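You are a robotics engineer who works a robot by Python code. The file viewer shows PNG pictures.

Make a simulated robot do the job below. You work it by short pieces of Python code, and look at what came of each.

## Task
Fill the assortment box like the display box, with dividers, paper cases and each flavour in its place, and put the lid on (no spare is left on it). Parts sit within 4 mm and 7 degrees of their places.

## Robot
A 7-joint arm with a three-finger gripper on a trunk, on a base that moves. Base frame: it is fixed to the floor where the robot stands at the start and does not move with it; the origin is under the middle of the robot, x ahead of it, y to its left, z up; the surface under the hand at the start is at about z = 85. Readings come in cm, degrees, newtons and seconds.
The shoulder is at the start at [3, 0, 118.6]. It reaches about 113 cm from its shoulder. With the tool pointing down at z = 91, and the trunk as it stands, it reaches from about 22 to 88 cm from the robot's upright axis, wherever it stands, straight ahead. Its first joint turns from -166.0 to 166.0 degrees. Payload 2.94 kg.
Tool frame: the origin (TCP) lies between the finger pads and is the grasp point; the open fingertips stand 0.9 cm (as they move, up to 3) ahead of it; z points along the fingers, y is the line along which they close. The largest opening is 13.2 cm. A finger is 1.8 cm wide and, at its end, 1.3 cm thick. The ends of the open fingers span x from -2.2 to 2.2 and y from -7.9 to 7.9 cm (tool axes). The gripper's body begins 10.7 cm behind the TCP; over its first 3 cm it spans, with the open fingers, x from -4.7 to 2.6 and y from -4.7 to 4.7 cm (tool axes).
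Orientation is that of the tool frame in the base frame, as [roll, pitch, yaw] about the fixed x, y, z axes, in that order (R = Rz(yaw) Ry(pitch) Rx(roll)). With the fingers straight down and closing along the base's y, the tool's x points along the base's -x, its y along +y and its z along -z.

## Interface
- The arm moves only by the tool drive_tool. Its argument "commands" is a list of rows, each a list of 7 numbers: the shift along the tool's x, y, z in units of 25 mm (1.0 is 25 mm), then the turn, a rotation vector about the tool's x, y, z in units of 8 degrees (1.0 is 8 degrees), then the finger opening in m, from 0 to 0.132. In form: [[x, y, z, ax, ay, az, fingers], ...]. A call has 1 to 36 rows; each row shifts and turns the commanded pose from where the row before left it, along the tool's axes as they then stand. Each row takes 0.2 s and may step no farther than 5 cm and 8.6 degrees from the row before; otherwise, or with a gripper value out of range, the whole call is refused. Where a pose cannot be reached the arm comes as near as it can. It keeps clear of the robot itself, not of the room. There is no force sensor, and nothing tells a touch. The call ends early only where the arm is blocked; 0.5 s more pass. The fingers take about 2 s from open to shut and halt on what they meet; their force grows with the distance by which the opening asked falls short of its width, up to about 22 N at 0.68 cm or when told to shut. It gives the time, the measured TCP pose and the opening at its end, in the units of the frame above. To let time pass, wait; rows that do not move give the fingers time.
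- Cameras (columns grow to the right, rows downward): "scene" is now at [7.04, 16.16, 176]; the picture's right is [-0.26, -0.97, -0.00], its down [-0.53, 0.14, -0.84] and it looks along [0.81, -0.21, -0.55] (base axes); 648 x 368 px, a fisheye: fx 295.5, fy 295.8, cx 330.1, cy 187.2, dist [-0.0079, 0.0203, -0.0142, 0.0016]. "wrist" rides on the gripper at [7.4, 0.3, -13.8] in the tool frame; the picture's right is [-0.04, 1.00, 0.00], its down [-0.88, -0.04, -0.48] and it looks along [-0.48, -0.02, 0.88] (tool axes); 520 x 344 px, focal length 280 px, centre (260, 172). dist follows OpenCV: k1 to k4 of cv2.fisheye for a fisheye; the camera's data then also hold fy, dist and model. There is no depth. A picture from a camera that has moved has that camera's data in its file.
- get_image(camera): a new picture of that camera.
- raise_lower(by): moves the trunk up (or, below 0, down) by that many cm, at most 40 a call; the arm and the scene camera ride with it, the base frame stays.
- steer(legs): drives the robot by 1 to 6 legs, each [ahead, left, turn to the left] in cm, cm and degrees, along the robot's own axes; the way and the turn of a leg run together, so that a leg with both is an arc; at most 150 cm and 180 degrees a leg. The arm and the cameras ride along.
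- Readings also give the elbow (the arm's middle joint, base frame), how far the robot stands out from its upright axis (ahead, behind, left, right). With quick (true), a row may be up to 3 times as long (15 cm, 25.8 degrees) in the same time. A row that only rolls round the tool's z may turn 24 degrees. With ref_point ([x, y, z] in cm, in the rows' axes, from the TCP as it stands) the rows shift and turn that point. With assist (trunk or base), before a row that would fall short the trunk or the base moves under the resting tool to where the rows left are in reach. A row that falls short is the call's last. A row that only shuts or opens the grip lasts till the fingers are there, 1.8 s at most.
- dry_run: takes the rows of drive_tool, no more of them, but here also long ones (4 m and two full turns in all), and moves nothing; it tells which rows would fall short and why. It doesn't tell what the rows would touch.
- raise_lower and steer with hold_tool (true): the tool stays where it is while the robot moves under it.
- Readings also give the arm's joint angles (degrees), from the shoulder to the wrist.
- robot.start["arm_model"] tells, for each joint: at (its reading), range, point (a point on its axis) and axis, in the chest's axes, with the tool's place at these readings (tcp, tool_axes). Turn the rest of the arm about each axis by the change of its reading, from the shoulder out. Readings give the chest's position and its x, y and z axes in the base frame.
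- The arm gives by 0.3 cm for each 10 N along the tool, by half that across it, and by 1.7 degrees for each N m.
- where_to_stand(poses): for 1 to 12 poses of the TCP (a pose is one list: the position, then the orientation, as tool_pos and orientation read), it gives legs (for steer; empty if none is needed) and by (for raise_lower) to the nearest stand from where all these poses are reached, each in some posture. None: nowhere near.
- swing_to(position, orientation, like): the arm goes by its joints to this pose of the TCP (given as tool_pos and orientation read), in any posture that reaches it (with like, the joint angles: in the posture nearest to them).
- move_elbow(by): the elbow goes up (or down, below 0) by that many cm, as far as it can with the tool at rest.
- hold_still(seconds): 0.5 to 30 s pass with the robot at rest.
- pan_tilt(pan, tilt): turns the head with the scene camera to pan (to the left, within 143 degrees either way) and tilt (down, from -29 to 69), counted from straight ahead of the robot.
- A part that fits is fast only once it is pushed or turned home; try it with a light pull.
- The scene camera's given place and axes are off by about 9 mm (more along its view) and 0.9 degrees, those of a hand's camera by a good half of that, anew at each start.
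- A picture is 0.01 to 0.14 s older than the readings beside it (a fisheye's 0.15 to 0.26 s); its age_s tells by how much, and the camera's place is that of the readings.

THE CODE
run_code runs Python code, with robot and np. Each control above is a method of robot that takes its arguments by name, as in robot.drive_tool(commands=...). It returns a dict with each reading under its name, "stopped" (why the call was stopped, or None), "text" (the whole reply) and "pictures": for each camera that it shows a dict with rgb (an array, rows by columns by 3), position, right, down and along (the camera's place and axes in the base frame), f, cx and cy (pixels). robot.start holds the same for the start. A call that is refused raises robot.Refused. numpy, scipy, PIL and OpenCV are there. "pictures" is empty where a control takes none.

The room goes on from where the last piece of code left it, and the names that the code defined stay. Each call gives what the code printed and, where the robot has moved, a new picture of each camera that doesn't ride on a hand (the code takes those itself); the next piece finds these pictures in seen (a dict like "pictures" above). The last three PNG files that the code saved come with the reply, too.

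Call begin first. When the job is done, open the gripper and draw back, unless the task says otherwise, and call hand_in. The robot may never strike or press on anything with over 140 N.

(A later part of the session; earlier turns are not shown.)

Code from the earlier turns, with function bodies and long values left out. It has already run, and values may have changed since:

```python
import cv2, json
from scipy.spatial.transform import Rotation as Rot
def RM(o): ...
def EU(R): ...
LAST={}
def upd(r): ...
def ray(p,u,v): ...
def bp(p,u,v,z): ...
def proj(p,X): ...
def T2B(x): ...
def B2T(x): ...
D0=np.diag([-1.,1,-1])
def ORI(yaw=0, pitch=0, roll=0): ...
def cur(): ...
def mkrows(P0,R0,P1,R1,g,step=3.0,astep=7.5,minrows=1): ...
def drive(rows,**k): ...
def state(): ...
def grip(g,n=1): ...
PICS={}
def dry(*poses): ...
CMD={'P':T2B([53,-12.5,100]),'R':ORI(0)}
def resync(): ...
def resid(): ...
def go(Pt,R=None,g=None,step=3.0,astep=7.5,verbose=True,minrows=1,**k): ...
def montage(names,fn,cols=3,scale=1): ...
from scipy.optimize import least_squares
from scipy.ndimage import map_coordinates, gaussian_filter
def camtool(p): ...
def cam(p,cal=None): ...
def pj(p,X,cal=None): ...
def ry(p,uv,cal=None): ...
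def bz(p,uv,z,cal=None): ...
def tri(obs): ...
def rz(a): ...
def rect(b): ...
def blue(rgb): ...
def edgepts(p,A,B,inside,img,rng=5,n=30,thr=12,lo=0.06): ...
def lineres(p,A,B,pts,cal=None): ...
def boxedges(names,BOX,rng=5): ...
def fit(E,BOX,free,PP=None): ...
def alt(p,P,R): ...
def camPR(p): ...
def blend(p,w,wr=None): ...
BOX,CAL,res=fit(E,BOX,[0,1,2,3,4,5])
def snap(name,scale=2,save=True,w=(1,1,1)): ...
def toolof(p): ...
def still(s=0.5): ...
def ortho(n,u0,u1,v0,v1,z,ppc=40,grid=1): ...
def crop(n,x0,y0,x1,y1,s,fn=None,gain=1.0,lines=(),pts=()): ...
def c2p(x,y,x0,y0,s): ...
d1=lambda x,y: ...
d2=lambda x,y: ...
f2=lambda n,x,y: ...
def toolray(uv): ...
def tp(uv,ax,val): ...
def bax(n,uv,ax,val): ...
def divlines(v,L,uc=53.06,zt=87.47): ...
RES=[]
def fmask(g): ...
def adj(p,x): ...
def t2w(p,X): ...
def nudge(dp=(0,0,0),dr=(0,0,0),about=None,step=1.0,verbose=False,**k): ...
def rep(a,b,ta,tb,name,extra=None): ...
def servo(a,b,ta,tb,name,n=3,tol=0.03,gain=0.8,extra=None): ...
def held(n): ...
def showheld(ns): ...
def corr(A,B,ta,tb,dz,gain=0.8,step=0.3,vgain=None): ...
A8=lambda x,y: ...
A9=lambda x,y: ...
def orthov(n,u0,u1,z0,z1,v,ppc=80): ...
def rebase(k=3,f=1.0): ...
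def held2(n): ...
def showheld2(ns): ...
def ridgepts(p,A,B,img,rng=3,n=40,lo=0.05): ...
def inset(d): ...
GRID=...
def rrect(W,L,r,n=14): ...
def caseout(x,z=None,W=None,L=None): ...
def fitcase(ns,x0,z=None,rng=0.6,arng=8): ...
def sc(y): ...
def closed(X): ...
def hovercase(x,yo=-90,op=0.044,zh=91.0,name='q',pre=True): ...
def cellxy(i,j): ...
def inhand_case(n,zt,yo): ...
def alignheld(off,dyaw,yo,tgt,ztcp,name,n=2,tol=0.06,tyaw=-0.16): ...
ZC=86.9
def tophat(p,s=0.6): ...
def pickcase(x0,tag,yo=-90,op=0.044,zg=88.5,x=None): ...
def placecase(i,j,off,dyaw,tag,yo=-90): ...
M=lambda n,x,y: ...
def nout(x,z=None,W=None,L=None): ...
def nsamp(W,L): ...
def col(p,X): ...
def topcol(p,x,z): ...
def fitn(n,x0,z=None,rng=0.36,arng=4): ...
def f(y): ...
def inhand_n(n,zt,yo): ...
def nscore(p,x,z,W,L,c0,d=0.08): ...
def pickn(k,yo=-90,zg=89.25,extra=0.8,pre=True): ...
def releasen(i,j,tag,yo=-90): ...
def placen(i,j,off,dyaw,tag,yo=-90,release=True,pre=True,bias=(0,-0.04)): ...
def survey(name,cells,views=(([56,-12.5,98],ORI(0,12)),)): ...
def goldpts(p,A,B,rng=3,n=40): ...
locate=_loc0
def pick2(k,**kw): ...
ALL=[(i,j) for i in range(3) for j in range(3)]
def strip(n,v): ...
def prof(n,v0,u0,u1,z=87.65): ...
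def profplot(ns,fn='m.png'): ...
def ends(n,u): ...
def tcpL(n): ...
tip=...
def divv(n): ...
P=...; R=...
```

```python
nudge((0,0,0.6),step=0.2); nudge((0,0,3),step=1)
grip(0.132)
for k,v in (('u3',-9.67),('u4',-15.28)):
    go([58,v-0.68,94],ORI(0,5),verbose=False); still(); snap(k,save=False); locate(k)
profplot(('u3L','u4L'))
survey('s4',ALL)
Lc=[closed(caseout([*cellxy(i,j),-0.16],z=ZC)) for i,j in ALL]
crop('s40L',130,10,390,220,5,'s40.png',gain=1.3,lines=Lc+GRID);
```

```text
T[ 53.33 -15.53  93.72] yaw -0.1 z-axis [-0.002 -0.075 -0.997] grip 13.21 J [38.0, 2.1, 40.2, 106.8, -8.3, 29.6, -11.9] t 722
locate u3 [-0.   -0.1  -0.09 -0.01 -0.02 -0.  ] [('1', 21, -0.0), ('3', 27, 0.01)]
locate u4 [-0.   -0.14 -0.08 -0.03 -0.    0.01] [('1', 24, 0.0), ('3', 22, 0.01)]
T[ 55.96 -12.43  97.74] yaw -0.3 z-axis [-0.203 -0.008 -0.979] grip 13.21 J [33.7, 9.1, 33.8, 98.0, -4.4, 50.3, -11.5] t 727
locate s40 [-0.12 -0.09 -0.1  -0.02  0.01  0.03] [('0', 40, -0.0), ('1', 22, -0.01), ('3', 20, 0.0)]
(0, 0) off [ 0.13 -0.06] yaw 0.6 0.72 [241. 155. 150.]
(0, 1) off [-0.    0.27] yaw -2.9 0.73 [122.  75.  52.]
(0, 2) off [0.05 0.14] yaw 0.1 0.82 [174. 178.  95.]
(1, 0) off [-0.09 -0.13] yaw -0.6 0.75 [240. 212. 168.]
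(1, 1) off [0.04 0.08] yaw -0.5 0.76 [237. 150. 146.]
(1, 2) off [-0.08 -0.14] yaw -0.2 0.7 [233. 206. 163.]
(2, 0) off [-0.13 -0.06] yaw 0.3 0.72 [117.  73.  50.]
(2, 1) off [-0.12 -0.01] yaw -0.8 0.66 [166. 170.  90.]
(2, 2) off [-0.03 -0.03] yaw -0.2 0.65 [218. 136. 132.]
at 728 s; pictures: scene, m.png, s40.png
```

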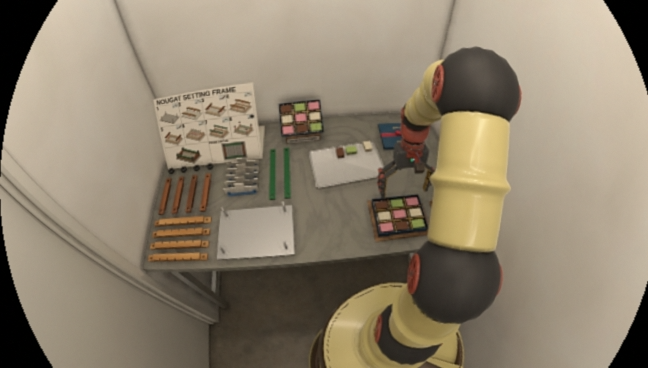

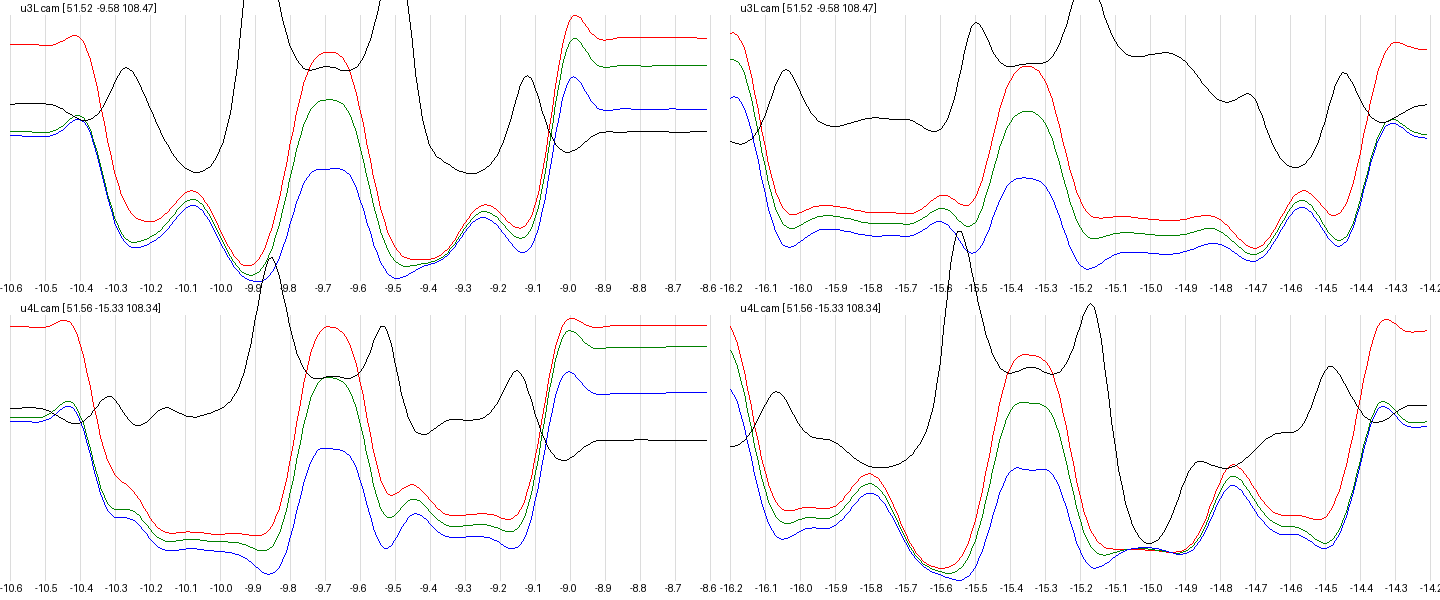

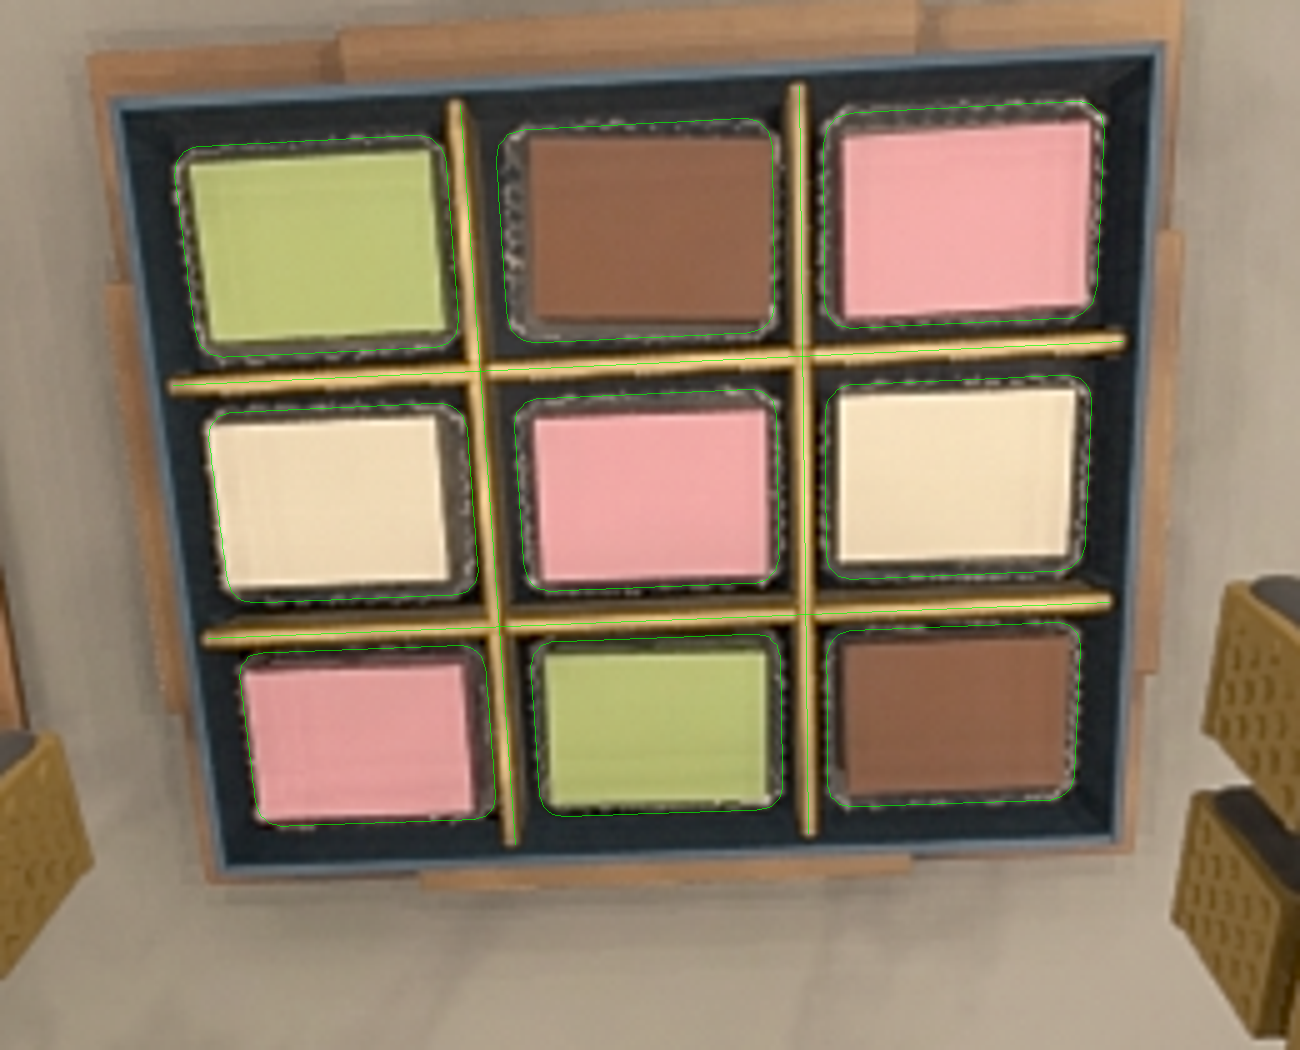

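```python
go([75,-20,100],ORI(0,0))
go([92,-23,100],ORI(0,0)); still(); snap('w1',save=False,w=(0.3,1,1))
go([85,-23,95],ORI(0,-22)); still(); snap('w2',save=False,w=(0.3,1,1))
go([87,-20,100],ORI(-45,-10),g=0.1)
go([90,-21,97],ORI(-90,-8)); still(); snap('w3',save=False,w=(0.3,1,1))
print(np.mean(RES[-4:],0).round(2))
crop('w1',120,20,400,240,5,'w1.png',gain=1.3); crop('w2',120,20,400,240,5,'w2.png',gain=1.3); crop('w3',120,0,400,240,5,'w3.png',gain=1.3);
```

```text
T[ 74.78 -19.75  99.72] yaw 0.0 z-axis [ 0.002 -0.005 -1.   ] grip 13.21 J [36.9, 26.5, 25.9, 74.4, -0.2, 53.0, -18.0] t 730 | res [-0.22  0.25 -0.28] [-0.3 -0.1 -0. ]
T[ 91.96 -23.12  99.97] yaw 0.0 z-axis [ 0.002 -0.005 -1.   ] grip 13.21 J [35.4, 61.6, 6.9, 35.1, -0.2, 76.1, -16.6] t 732 | res [-0.04 -0.12 -0.03] [-0.3 -0.1 -0. ]
T[ 85.13 -23.13  95.01] yaw -0.1 z-axis [ 0.379 -0.006 -0.925] grip 13.21 J [39.5, 31.6, 30.5, 69.5, 16.0, 27.9, -33.3] t 734 | res [ 0.13 -0.13  0.01] [-0.3 -0.3 -0.2]
T[ 86.83 -20.01  99.99] yaw -45.1 z-axis [ 0.124 -0.127 -0.984] grip 9.97 J [32.5, 39.0, 20.5, 60.4, -6.9, 51.1, 35.4] t 736 | res [-0.17 -0.01 -0.01] [-0.2 -0.1 -0.1]
T[ 89.94 -20.84  96.73] yaw -90.0 z-axis [-0.002 -0.144 -0.99 ] grip 9.97 J [31.8, 53.2, 14.5, 46.1, -8.9, 64.3, 80.8] t 739 | res [-0.06  0.16 -0.27] [-0.3  0.1 -0. ]
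[-0.04 -0.02 -0.07 -0.27 -0.09 -0.09]
at 739 s; pictures: scene, w1.png, w2.png, w3.png
```

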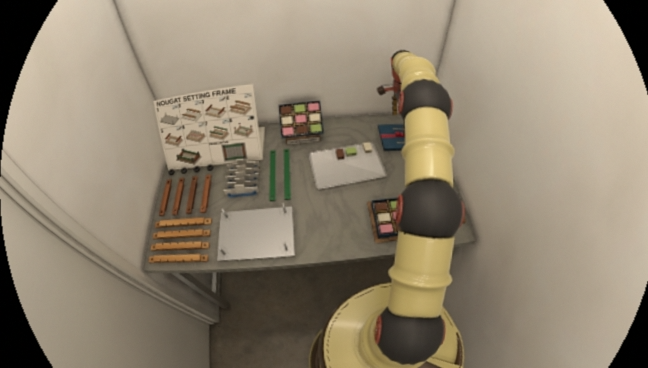

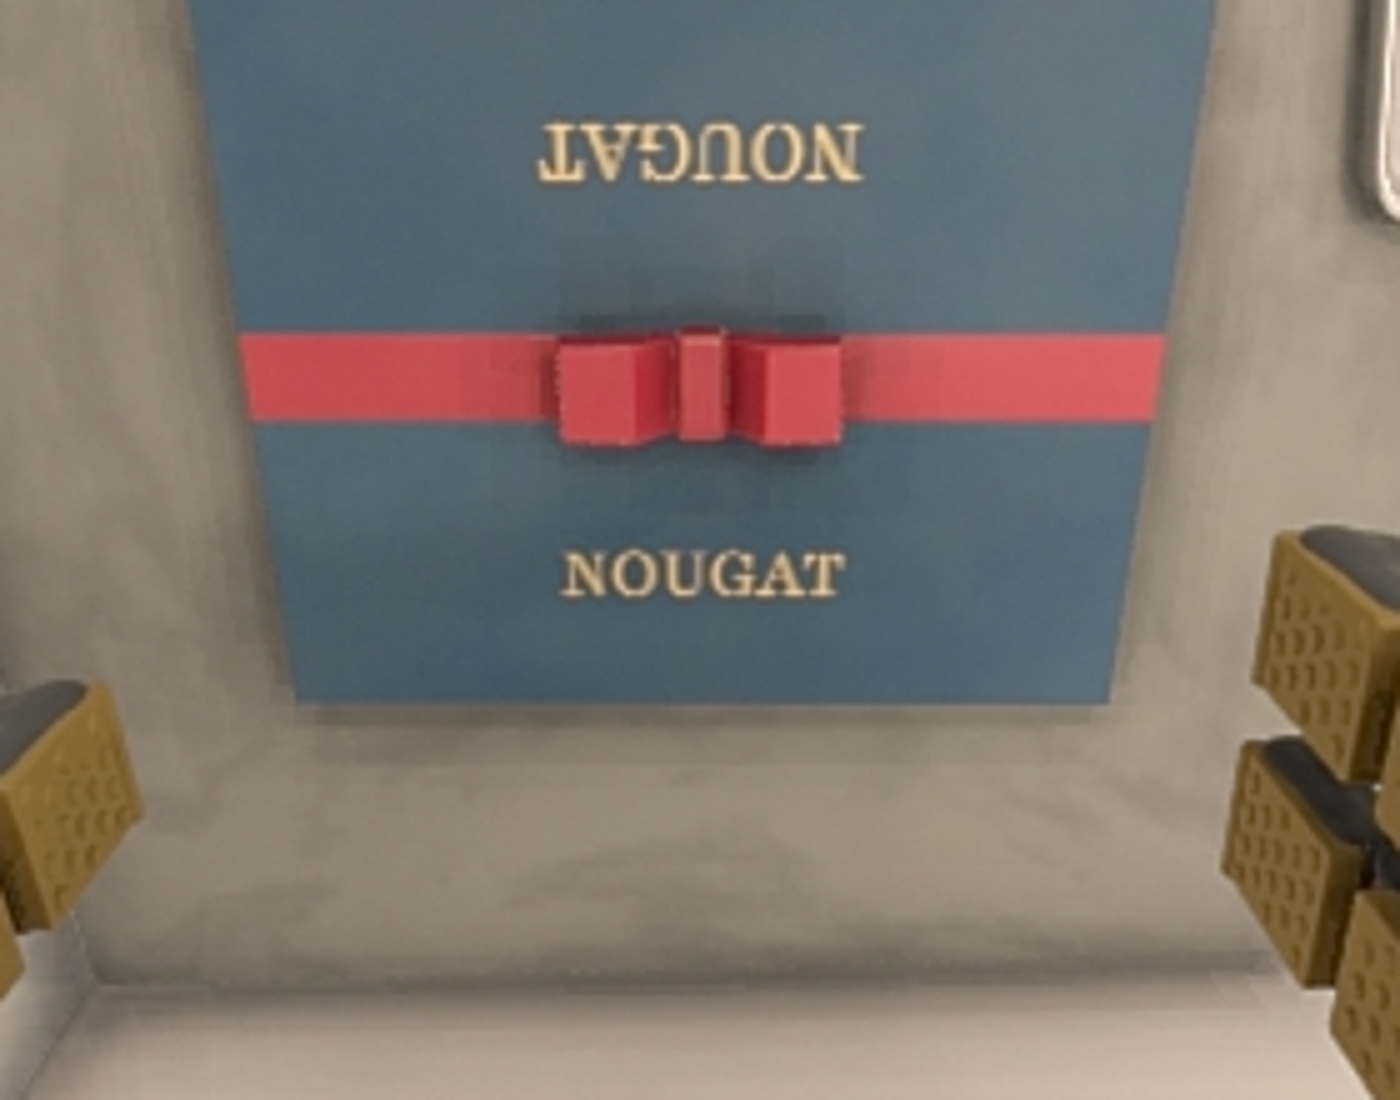

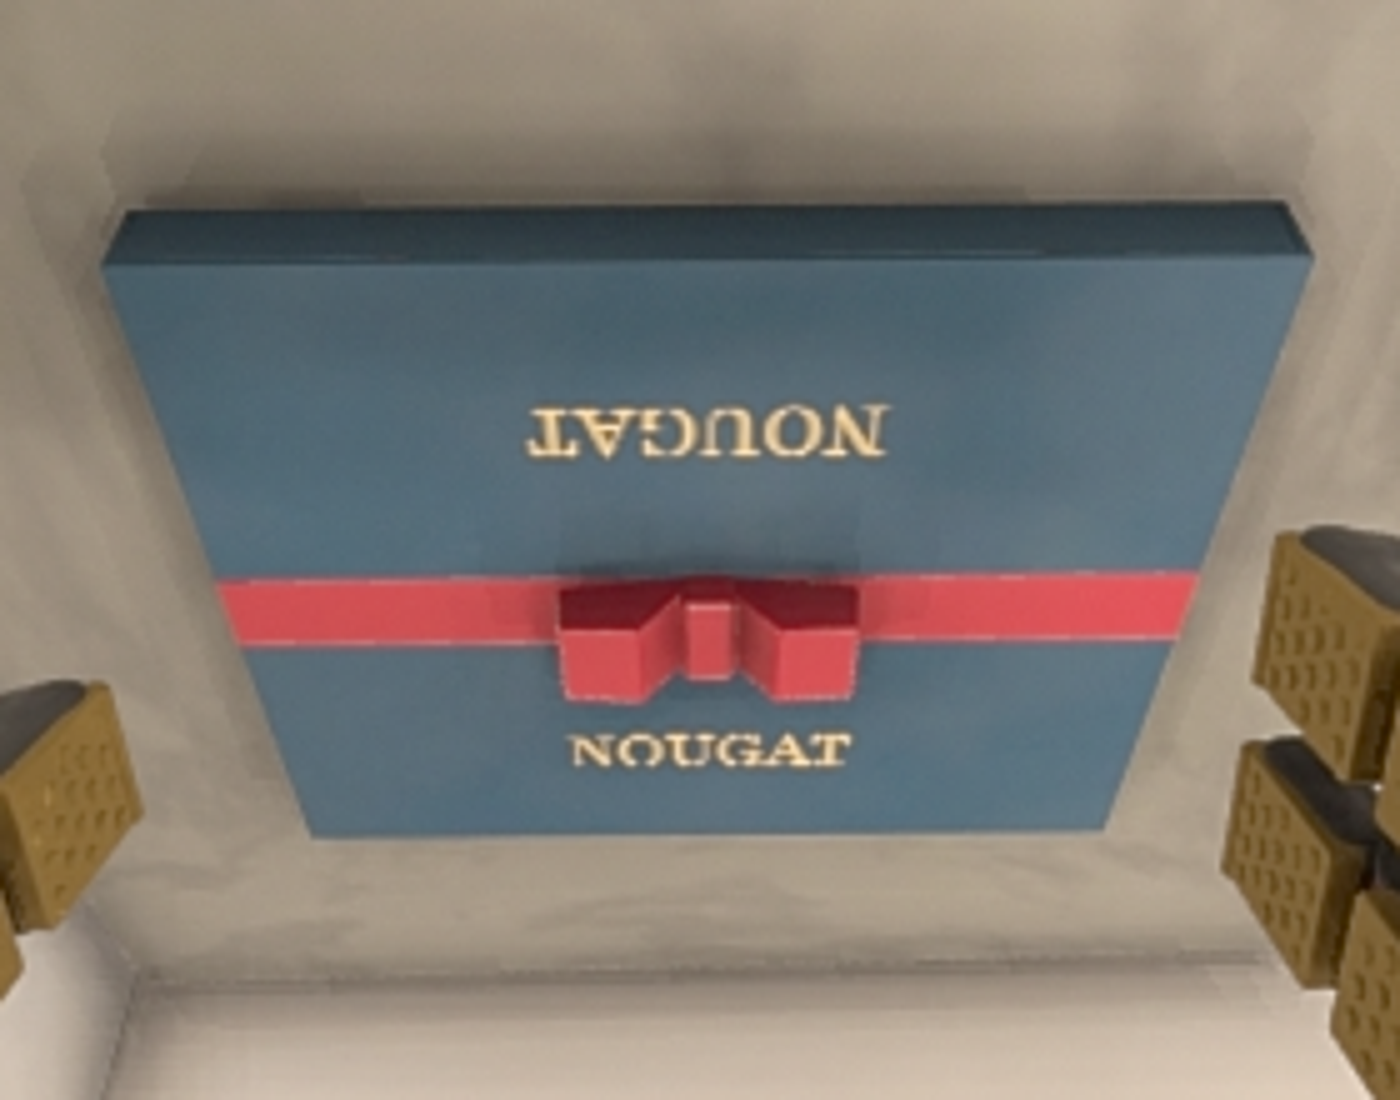

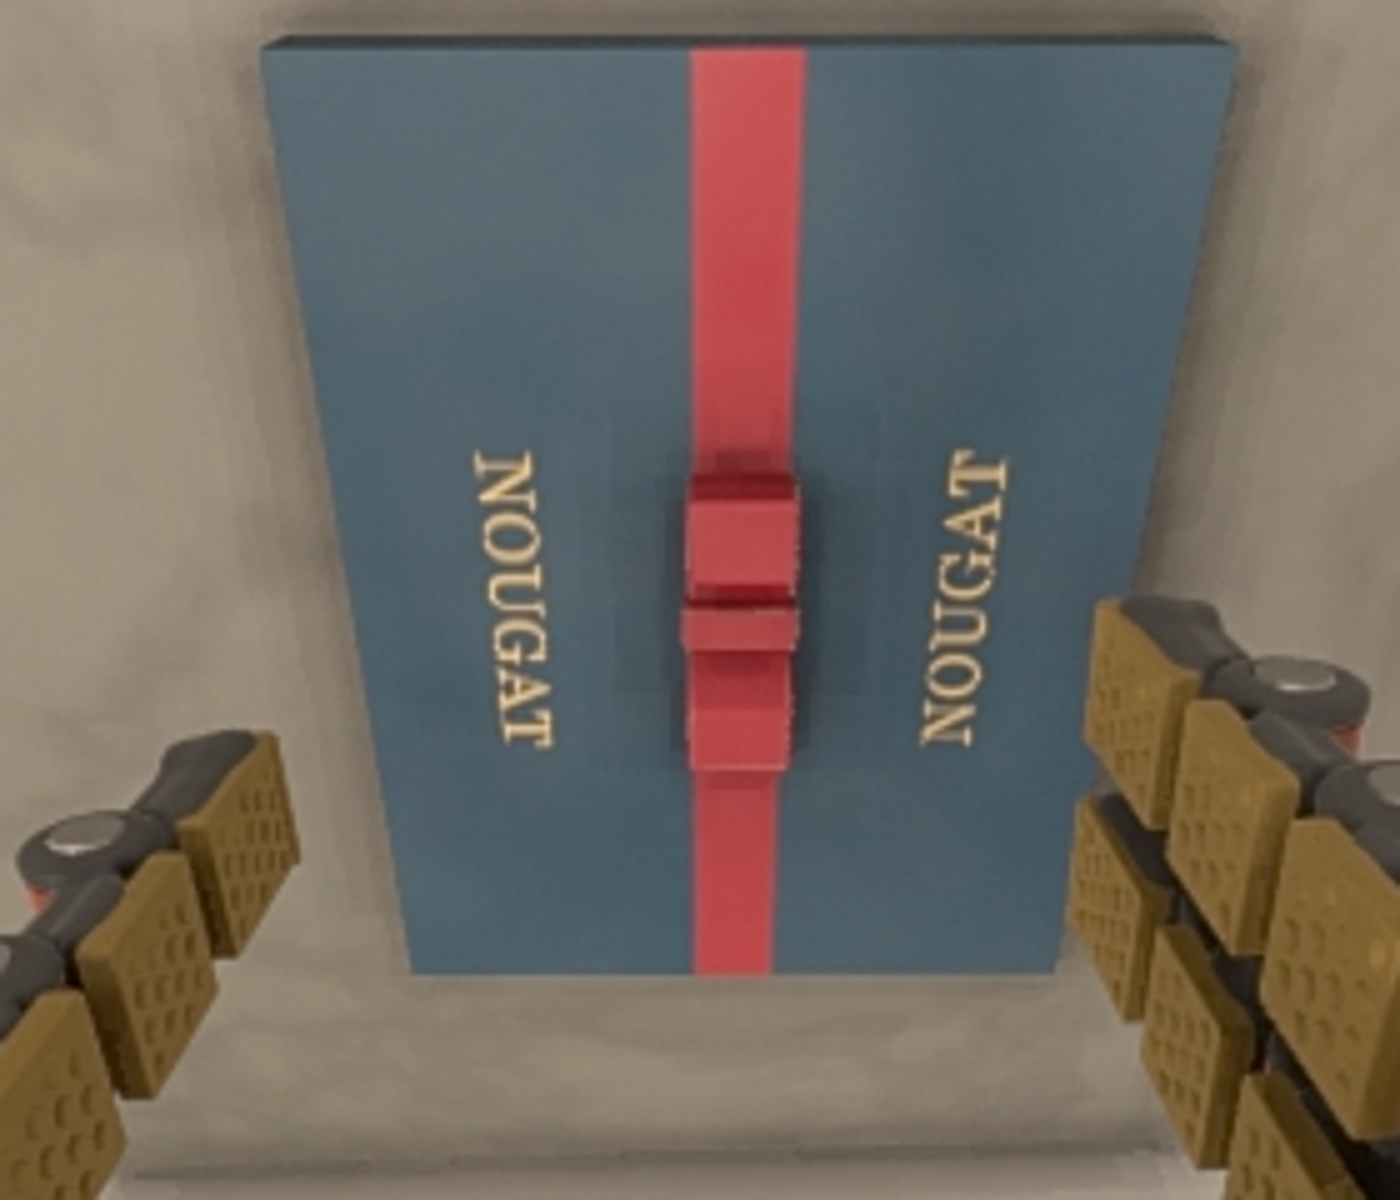

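```python
W1=lambda x,y:('w1',c2p(x,y,120,20,5)); W2=lambda x,y:('w2',c2p(x,y,120,20,5)); W3=lambda x,y:('w3',c2p(x,y,120,0,5))
T={}
for k,o in dict(FR=[W1(296,704),W2(312,839),W3(1055,974)],FL=[W1(1109,705),W2(1105,830),W3(1238,45)],NL=[W2(1314,258),W3(261,47)],NR=[W2(102,264),W3(412,974)],
  bLn=[W1(841,346),W2(859,629),W3(688,501)],bLf=[W1(841,443),W2(853,697),W3(799,501)],bRn=[W1(559,346),W2(560,630),W3(690,769)],bRf=[W1(563,443),W2(567,698),W3(787,769)],
  bL2=[W1(765,347),W2(780,630),W3(688,583)],k1=[W1(724,336),W2(733,603),W3(683,608)],k2=[W1(724,439),W2(732,680),W3(798,608)]).items():
    X,r=tri(o); T[k]=X; print(k,X.round(2),np.abs(r).max())
c=(T['FR']+T['FL']+T['NL']+T['NR'])/4; print('centre',c.round(2),'L',np.linalg.norm(T['FL']-T['FR']).round(2),np.linalg.norm(T['NL']-T['NR']).round(2),'W',np.linalg.norm(T['FL']-T['NL']).round(2),np.linalg.norm(T['FR']-T['NR']).round(2))
d=T['FL']+T['NL']-T['FR']-T['NR']; print('yaw',np.degrees(np.arctan2(-d[0],d[1])))
print('bottom near',bax('w2',W2(1286,201)[1],0,T['NL'][0]),bax('w2',W2(127,211)[1],0,T['NR'][0]))
print(dry(([c[0],c[1],96],ORI(-92)),([c[0],c[1],89.6],ORI(-92))))
```

```text
FR [ 97.48 -32.1   86.53] 0.4
FL [ 98.22 -14.38  86.51] 0.3
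NL [ 84.2  -13.78  86.52] 0.1
NR [ 83.37 -31.4   86.55] 0.2
bLn [ 90.01 -20.3   87.97] 0.3
bLf [ 91.8  -20.33  87.98] 0.3
bRn [ 89.79 -25.46  87.95] 0.2
bRf [ 91.58 -25.55  87.92] 0.2
bL2 [ 89.94 -21.69  88.02] 0.4
k1 [ 89.82 -22.45  87.43] 0.2
k2 [ 91.8  -22.53  87.43] 0.2
centre [ 90.82 -22.91  86.53] L 17.73 17.64 W 14.03 14.13
yaw -2.5446653420832193
bottom near [ 84.2  -13.76  84.93] [ 83.37 -31.4   85.06]
every row is in reach
at 739 s; pictures: scene
```

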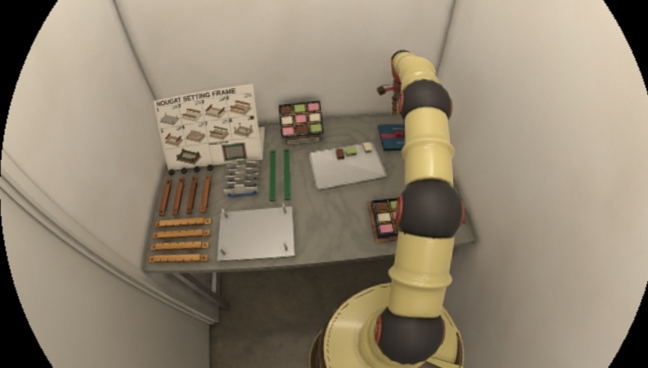

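```python
LIDC=c.copy(); LIDYAW=-2.5
go([70,-16,98],ORI(-90),g=0.02)
go([53.03,-12.43,97],ORI(-90.16)); grip(0.02); still(); snap('x0',save=False); locate('x0')
go([53.03,-12.43,93.0],ORI(-90.16),step=1); still(); snap('x1',save=False); locate('x1')
lidr=lambda z:closed(rect([53.03,-12.43,z,-0.16,14.08,17.69]))
crop('x1L',0,0,520,344,3,'m.png',lines=[lidr(90.03),closed(rect(BOX))]);
```

```text
T[ 69.96 -15.9   98.06] yaw -90.0 z-axis [ 0.    -0.012 -1.   ] grip 1.92 J [34.7, 19.7, 30.9, 83.2, -0.8, 45.8, 74.7] t 742 | res [-0.04  0.1   0.06] [-0.7 -0.  -0. ]
T[ 52.77 -12.27  96.75] yaw -90.4 z-axis [-0.004 -0.003 -1.   ] grip 2.00 J [36.5, -0.8, 39.1, 108.3, -0.3, 33.3, 73.0] t 744 | res [-0.26  0.16 -0.25] [-0.2  0.2 -0.2]
T[ 52.75 -12.28  96.77] yaw -90.4 z-axis [-0.004 -0.003 -1.   ] grip 2.00 J [36.5, -0.8, 39.1, 108.3, -0.3, 33.3, 73.0] t 744
locate x0 [-0.11 -0.07 -0.09 -0.01  0.02  0.01] [('0', 28, 0.01), ('1', 11, -0.02), ('2', 32, -0.0)]
T[ 52.86 -12.2   92.88] yaw -90.4 z-axis [-0.004 -0.003 -1.   ] grip 2.00 J [36.5, 2.5, 41.7, 107.3, -0.3, 28.5, 73.0] t 746 | res [-0.17  0.23 -0.12] [-0.2  0.2 -0.2]
locate x1 [-0.17 -0.01 -0.08  0.    0.01  0.01] [('0', 27, 0.0), ('1', 6, -0.0), ('2', 34, -0.0)]
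at 747 s; pictures: scene, m.png
```

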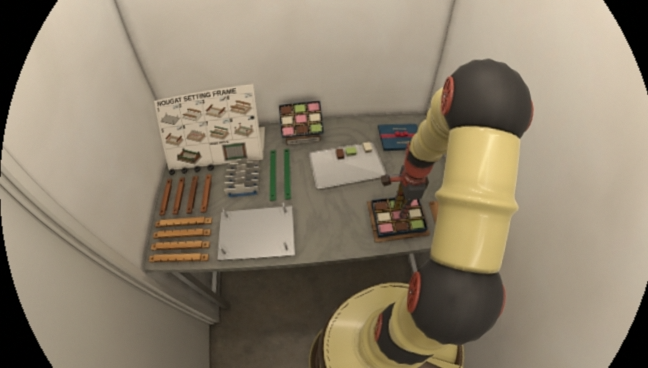

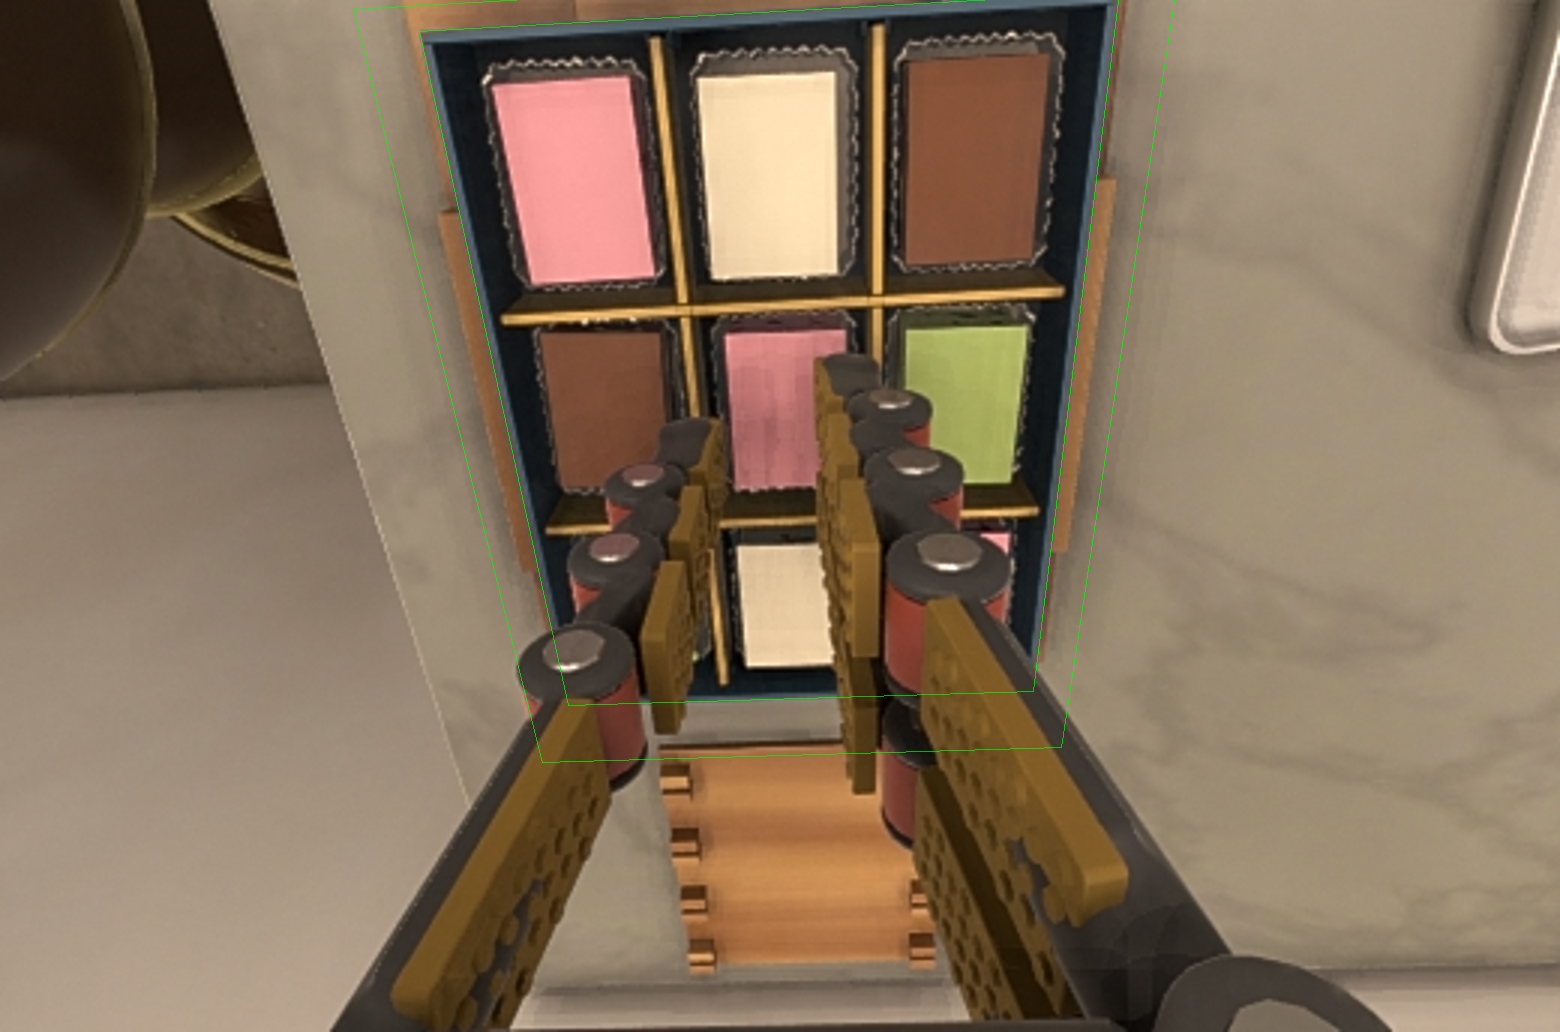

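```python
P,R=toolof(PICS['x1L']); print(P.round(2))
nudge((53.03-P[0],-12.43-P[1],0),(0.2,-0.2,0.25),step=0.3); still(); snap('x2',save=False); locate('x2'); print(toolof(PICS['x2L'])[0].round(2),toolof(PICS['x2L'])[1].round(4))
REF=PICS['x2L']
def feat(p):
    if 'ft' not in p:
        g=np.log(p['rgb'].astype(float).mean(2)+15); p['ft']=gaussian_filter(g,0.8)-gaussian_filter(g,3.0)
    return p['ft']
def mkpatch(poly,z):
    m=np.zeros((344,520),np.uint8); cv2.fillPoly(m,[np.array(poly,np.int32)],1); yy,xx=np.nonzero(m)
    return bz(REF,np.c_[xx,yy],z),feat(REF)[yy,xx]
def poly3(pts,z): return np.round(pj(REF,bz(PICS['x1L'],np.array(pts)/3.,z))).astype(int)
PAT=[mkpatch(poly3([(200,25),(235,25),(285,180),(250,180)],85),85),
     mkpatch(poly3([(285,300),(322,300),(345,370),(310,370)],85),85),
     mkpatch(poly3([(325,430),(365,430),(468,750),(430,750)],85),85),
     mkpatch(poly3([(1515,40),(1545,40),(1535,365),(1465,365),(1470,250)],85.9),85.9),
     mkpatch(poly3([(665,815),(730,815),(740,985),(672,985)],85.6),85.6),
     mkpatch(poly3([(740,945),(925,935),(940,980),(740,985)],85.5),85.5)]
def landmarks(n,verbose=True):
    p=PICS[n]; f=feat(p)
    def rs(x):
        q=adj(p,x); out=[]
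        for X,t in PAT:
            uv=pj(q,X); a=map_coordinates(f,[uv[:,1],uv[:,0]],order=3,mode='nearest'); a=a-a.mean(); tt=t-t.mean()
            out.append((a/np.linalg.norm(a)-tt/np.linalg.norm(tt))*12)
        return out
    fn=lambda x:np.concatenate(rs(x)+[(x[:3]-x0[:3])/0.12,x[3:]/0.08])
    x0=np.r_[toolof(REF)[0]-toolof(PICS['x2'])[0],0,0,0]
    s=least_squares(fn,x0,diff_step=None,x_scale=0.05); q=adj(p,s.x); PICS[n+'M']=q
    if verbose: print('landmarks',n,s.x.round(2),[round(1-(r**2).sum()/288,2) for r in rs(s.x)])
    return q
for n in ('x1','x2'):
    q=landmarks(n); print((t2w(q,[0,0,4.5])-t2w(PICS[n+'L'],[0,0,4.5])).round(3))
nudge((0.2,0.25,-0.7),(0,0,0.4)); still(); snap('x3',save=False); locate('x3'); q=landmarks('x3')
print((t2w(q,[[8,0,4.5],[-8,0,4.5]])-t2w(PICS['x3L'],[[8,0,4.5],[-8,0,4.5]])).round(3))
```

```text
[ 52.74 -12.33  92.87]
locate x2 [-0.13  0.   -0.06  0.01  0.01 -0.  ] [('0', 29, 0.0), ('2', 30, 0.0)]
[ 53.13 -12.43  92.85] [[-0.0016  1.      0.004 ]
 [ 1.      0.0017 -0.0034]
 [-0.0034  0.004  -1.    ]]
landmarks x1 [-0.18  0.01 -0.08  0.    0.    0.02] [np.float64(0.98), np.float64(0.99), np.float64(0.97), np.float64(0.99), np.float64(0.98), np.float64(0.98)]
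[[-0.004  0.026 -0.003]]
landmarks x2 [-0.13  0.   -0.06  0.01  0.    0.  ] [np.float64(1.0), np.float64(1.0), np.float64(1.0), np.float64(1.0), np.float64(1.0), np.float64(1.0)]
[[-0.002  0.    -0.001]]
locate x3 [-0.08 -0.07 -0.1   0.01  0.01 -0.02] [('0', 29, -0.0), ('1', 16, -0.03), ('2', 28, -0.0)]
landmarks x3 [-0.09 -0.04 -0.09 -0.   -0.01 -0.06] [np.float64(0.99), np.float64(0.93), np.float64(0.97), np.float64(0.99), np.float64(0.97), np.float64(0.96)]
[[-0.004  0.023 -0.   ]
 [-0.014  0.023  0.002]]
at 749 s; pictures: scene
```

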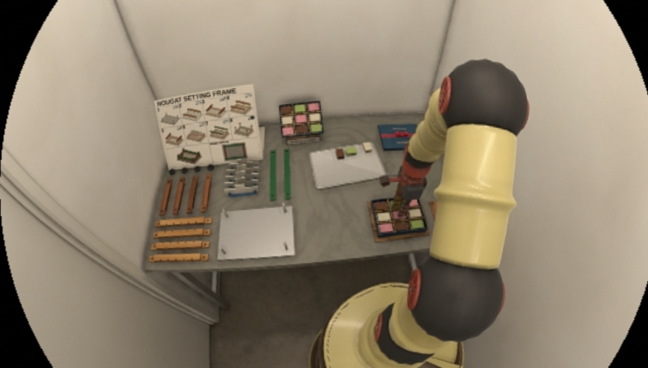

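```python
nudge((0,0,4),step=1.5)
go([80,-20,98],ORI(-92.5),g=0.035)
go([LIDC[0],LIDC[1],99],ORI(-92.5,4)); still(); snap('y0',save=False,w=(0.3,1,1))
def lidfit(n,L0,free=(0,1,3),rng=4,verbose=True):
    # L0: u,v,z,yaw,W,L,rx,ry
    p=PICS[n]; img=gaussian_filter(blue(p['rgb']),0.5); m=fmask(p['grip']); L0=np.array(L0,float); free=list(free)
    def corners(L):
        c=rect([0,0,0,L[3],L[4],L[5]]); return c@Rot.from_rotvec(np.radians([L[6],L[7],0])).as_matrix().T+L[:3]
    L=L0.copy()
    for r in (rng,2.5):
        c=corners(L); E=[]; C=cam(p)[0]
        for i in range(4):
            A,B=c[i],c[(i+1)%4]; mm=(A+B)/2-L[:3]; mm/=np.linalg.norm(mm)
            if (C-A)@mm>0.2: continue
            pts=edgepts(p,A,B,L[:3],img,r,n=70,thr=8,lo=0.02)
            mk=m.copy(); mk[215:,228:268]=0
            pts=np.array([a for a in pts if not mk[int(a[1]),int(a[0])]]).reshape(-1,2)
            if len(pts)>3: E.append((i,pts))
        def f(x):
            LL=L.copy(); LL[free]=x; c=corners(LL)
            return np.concatenate([lineres(p,c[i],c[(i+1)%4],pts)/0.3 for i,pts in E]+[(x-L0[free])/np.array([1,1,0.5,3,0.3,0.3,0.5,0.5])[free]])
        s=least_squares(f,L[free],loss='soft_l1'); L[free]=s.x
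    c=corners(L)
    if verbose: print('lid',n,L.round(2),[(i,len(pts),float(np.median(np.abs(lineres(p,c[i],c[(i+1)%4],pts))).round(2))) for i,pts in E])
    return L,c
L0=[LIDC[0],LIDC[1],86.53,-2.5,14.08,17.69,0,0]
L1,c=lidfit('y0',L0,free=(0,1,3,4,5))
crop('y0',100,0,420,260,4,'m.png',lines=[closed(c)],gain=1.3)
go([L1[0],L1[1],92.3],ORI(L1[3]-90),step=1.5); still(); snap('y1',save=False,w=(0.3,1,1))
L2,c=lidfit('y1',L1,free=(0,1,2,3)); print(toolof(PICS['y1'])[0].round(2))
crop('y1',60,0,460,280,3,'m2.png',lines=[closed(c)],gain=1.3);
```

```text
T[ 79.8  -20.04  97.88] yaw -92.5 z-axis [-0.    -0.003 -1.   ] grip 3.48 J [35.9, 34.8, 23.9, 65.6, -0.2, 55.4, 75.5] t 752 | res [-0.2  -0.04 -0.12] [-0.2  0.  -0. ]
T[ 90.97 -22.84  98.71] yaw -92.5 z-axis [ 0.004  0.059 -0.998] grip 3.48 J [36.6, 59.4, 9.5, 38.2, 3.5, 73.5, 73.8] t 754 | res [ 0.16  0.08 -0.29] [-0.6 -0.1 -0. ]
lid y0 [ 90.83 -23.01  86.53  -2.48  14.09  17.69   0.     0.  ] [(0, 43, 0.0), (1, 60, 0.07), (2, 41, 0.08)]
T[ 90.82 -23.22  91.97] yaw -92.5 z-axis [ 0.002 -0.005 -1.   ] grip 3.48 J [35.7, 61.2, 12.4, 39.4, -0.3, 66.5, 75.8] t 756 | res [-0.01 -0.21 -0.33] [-0.3 -0.1 -0. ]
lid y1 [ 90.85 -22.88  86.6   -2.51  14.09  17.69   0.     0.  ] [(0, 44, 0.07), (2, 41, 0.08), (3, 10, 0.08)]
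[ 90.85 -23.07  92.12]
at 757 s; pictures: scene, m.png, m2.png
```

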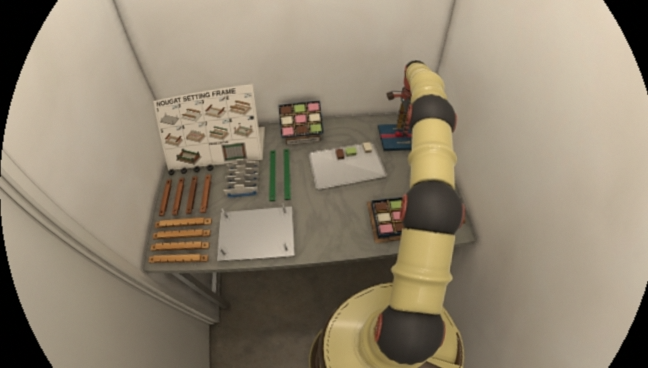

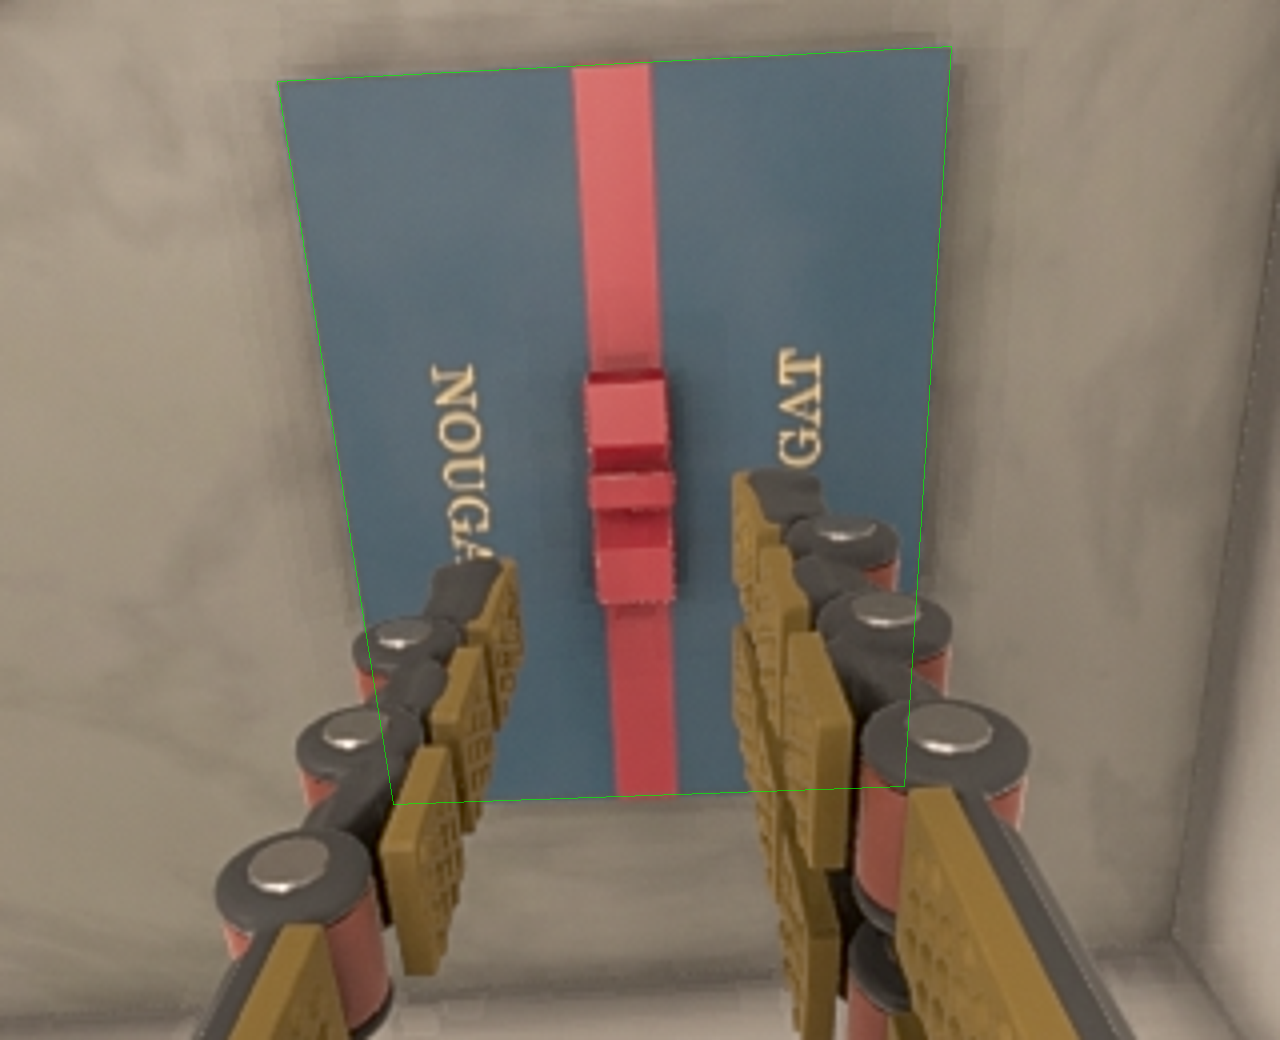

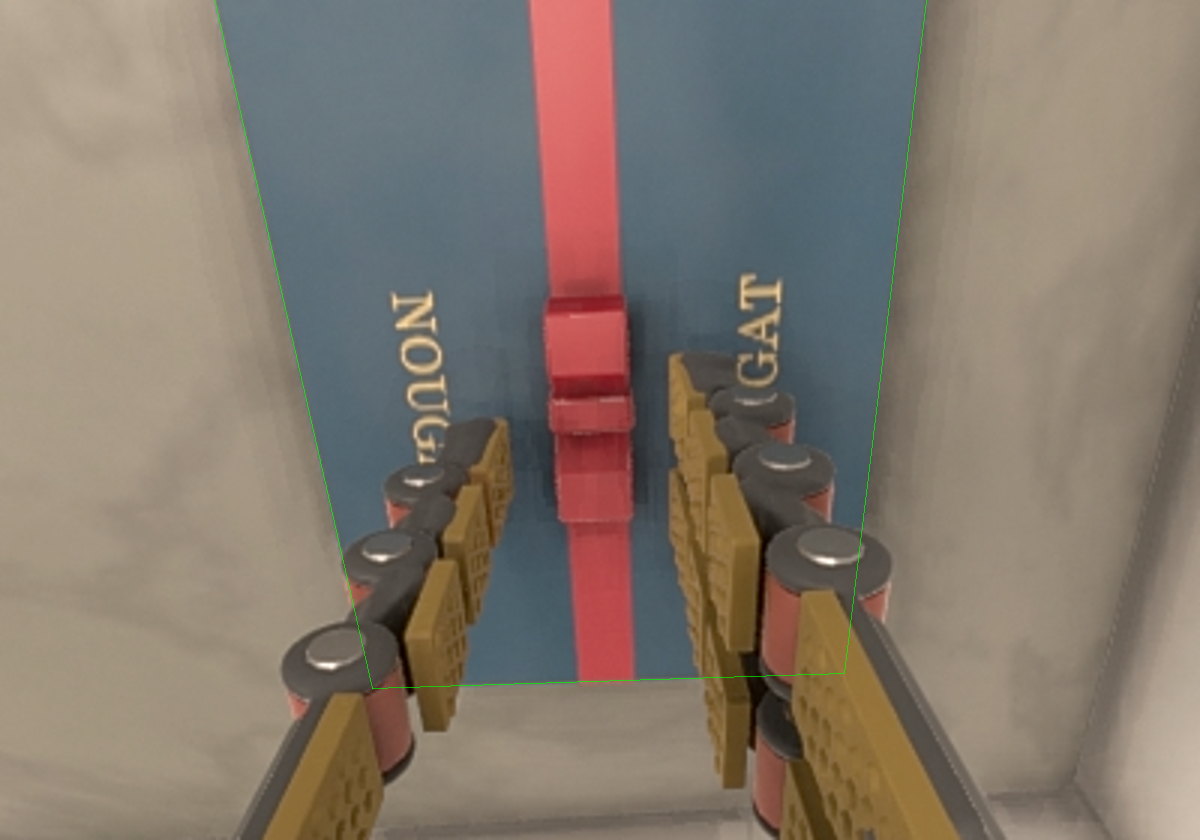

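```python
nudge((0,0.17,-2.55),step=0.6); still(); snap('y2',save=False,w=(0.3,1,1))
L3,c=lidfit('y2',L2,free=(0,1,2,3)); P,R=toolof(PICS['y2']); print('lid centre in tool',(R.T@(L3[:3]-P)).round(2))
grip(0.014); still()
nudge((0,0,1.0),step=0.3); nudge((0,0,2.5),step=0.7); still(); snap('y3',save=False,w=(0.3,1,1))
def lidin(n,off=(0,0,2.95),verbose=True):
    P,R=toolof(PICS[n]); cc=P+R@off; yaw=np.degrees(np.arctan2(-R[1,0],-R[0,0]))+90
    rv=np.degrees(Rot.from_matrix(R@(rz(yaw-90)@D0).T).as_rotvec())
    L,c=lidfit(n,[*cc,yaw,14.09,17.69,rv[0],rv[1]],free=(0,1,2,3,6,7),rng=6,verbose=verbose)
    return (c-P)@R,c
ct,c=lidin('y3'); print(ct.round(2),ct.mean(0).round(3),LAST['grip_width'])
crop('y3',60,0,460,280,3,'m2.png',lines=[closed(c)],gain=1.3);
```

```text
lid y2 [ 90.89 -22.88  86.5   -2.54  14.09  17.69   0.     0.  ] [(0, 43, 0.01), (2, 42, 0.08), (3, 10, 0.01)]
lid centre in tool [-0.02  0.12  3.23]
T[ 90.68 -22.82  89.78] yaw -92.5 z-axis [-0.002 -0.005 -1.   ] grip 2.01 J [35.5, 62.3, 13.0, 39.4, -0.3, 64.8, 75.9] t 760
lid y3 [ 9.067e+01 -2.293e+01  8.995e+01 -2.620e+00  1.409e+01  1.769e+01
  1.600e-01  8.000e-02] [(0, 51, 0.01), (2, 53, 0.01), (3, 9, 0.02)]
[[-8.84 -7.08  3.39]
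 [ 8.85 -7.07  3.25]
 [ 8.84  7.02  3.24]
 [-8.85  7.01  3.37]] [ 3.000e-03 -3.000e-02  3.314e+00] 2.01
at 764 s; pictures: scene, m2.png
```

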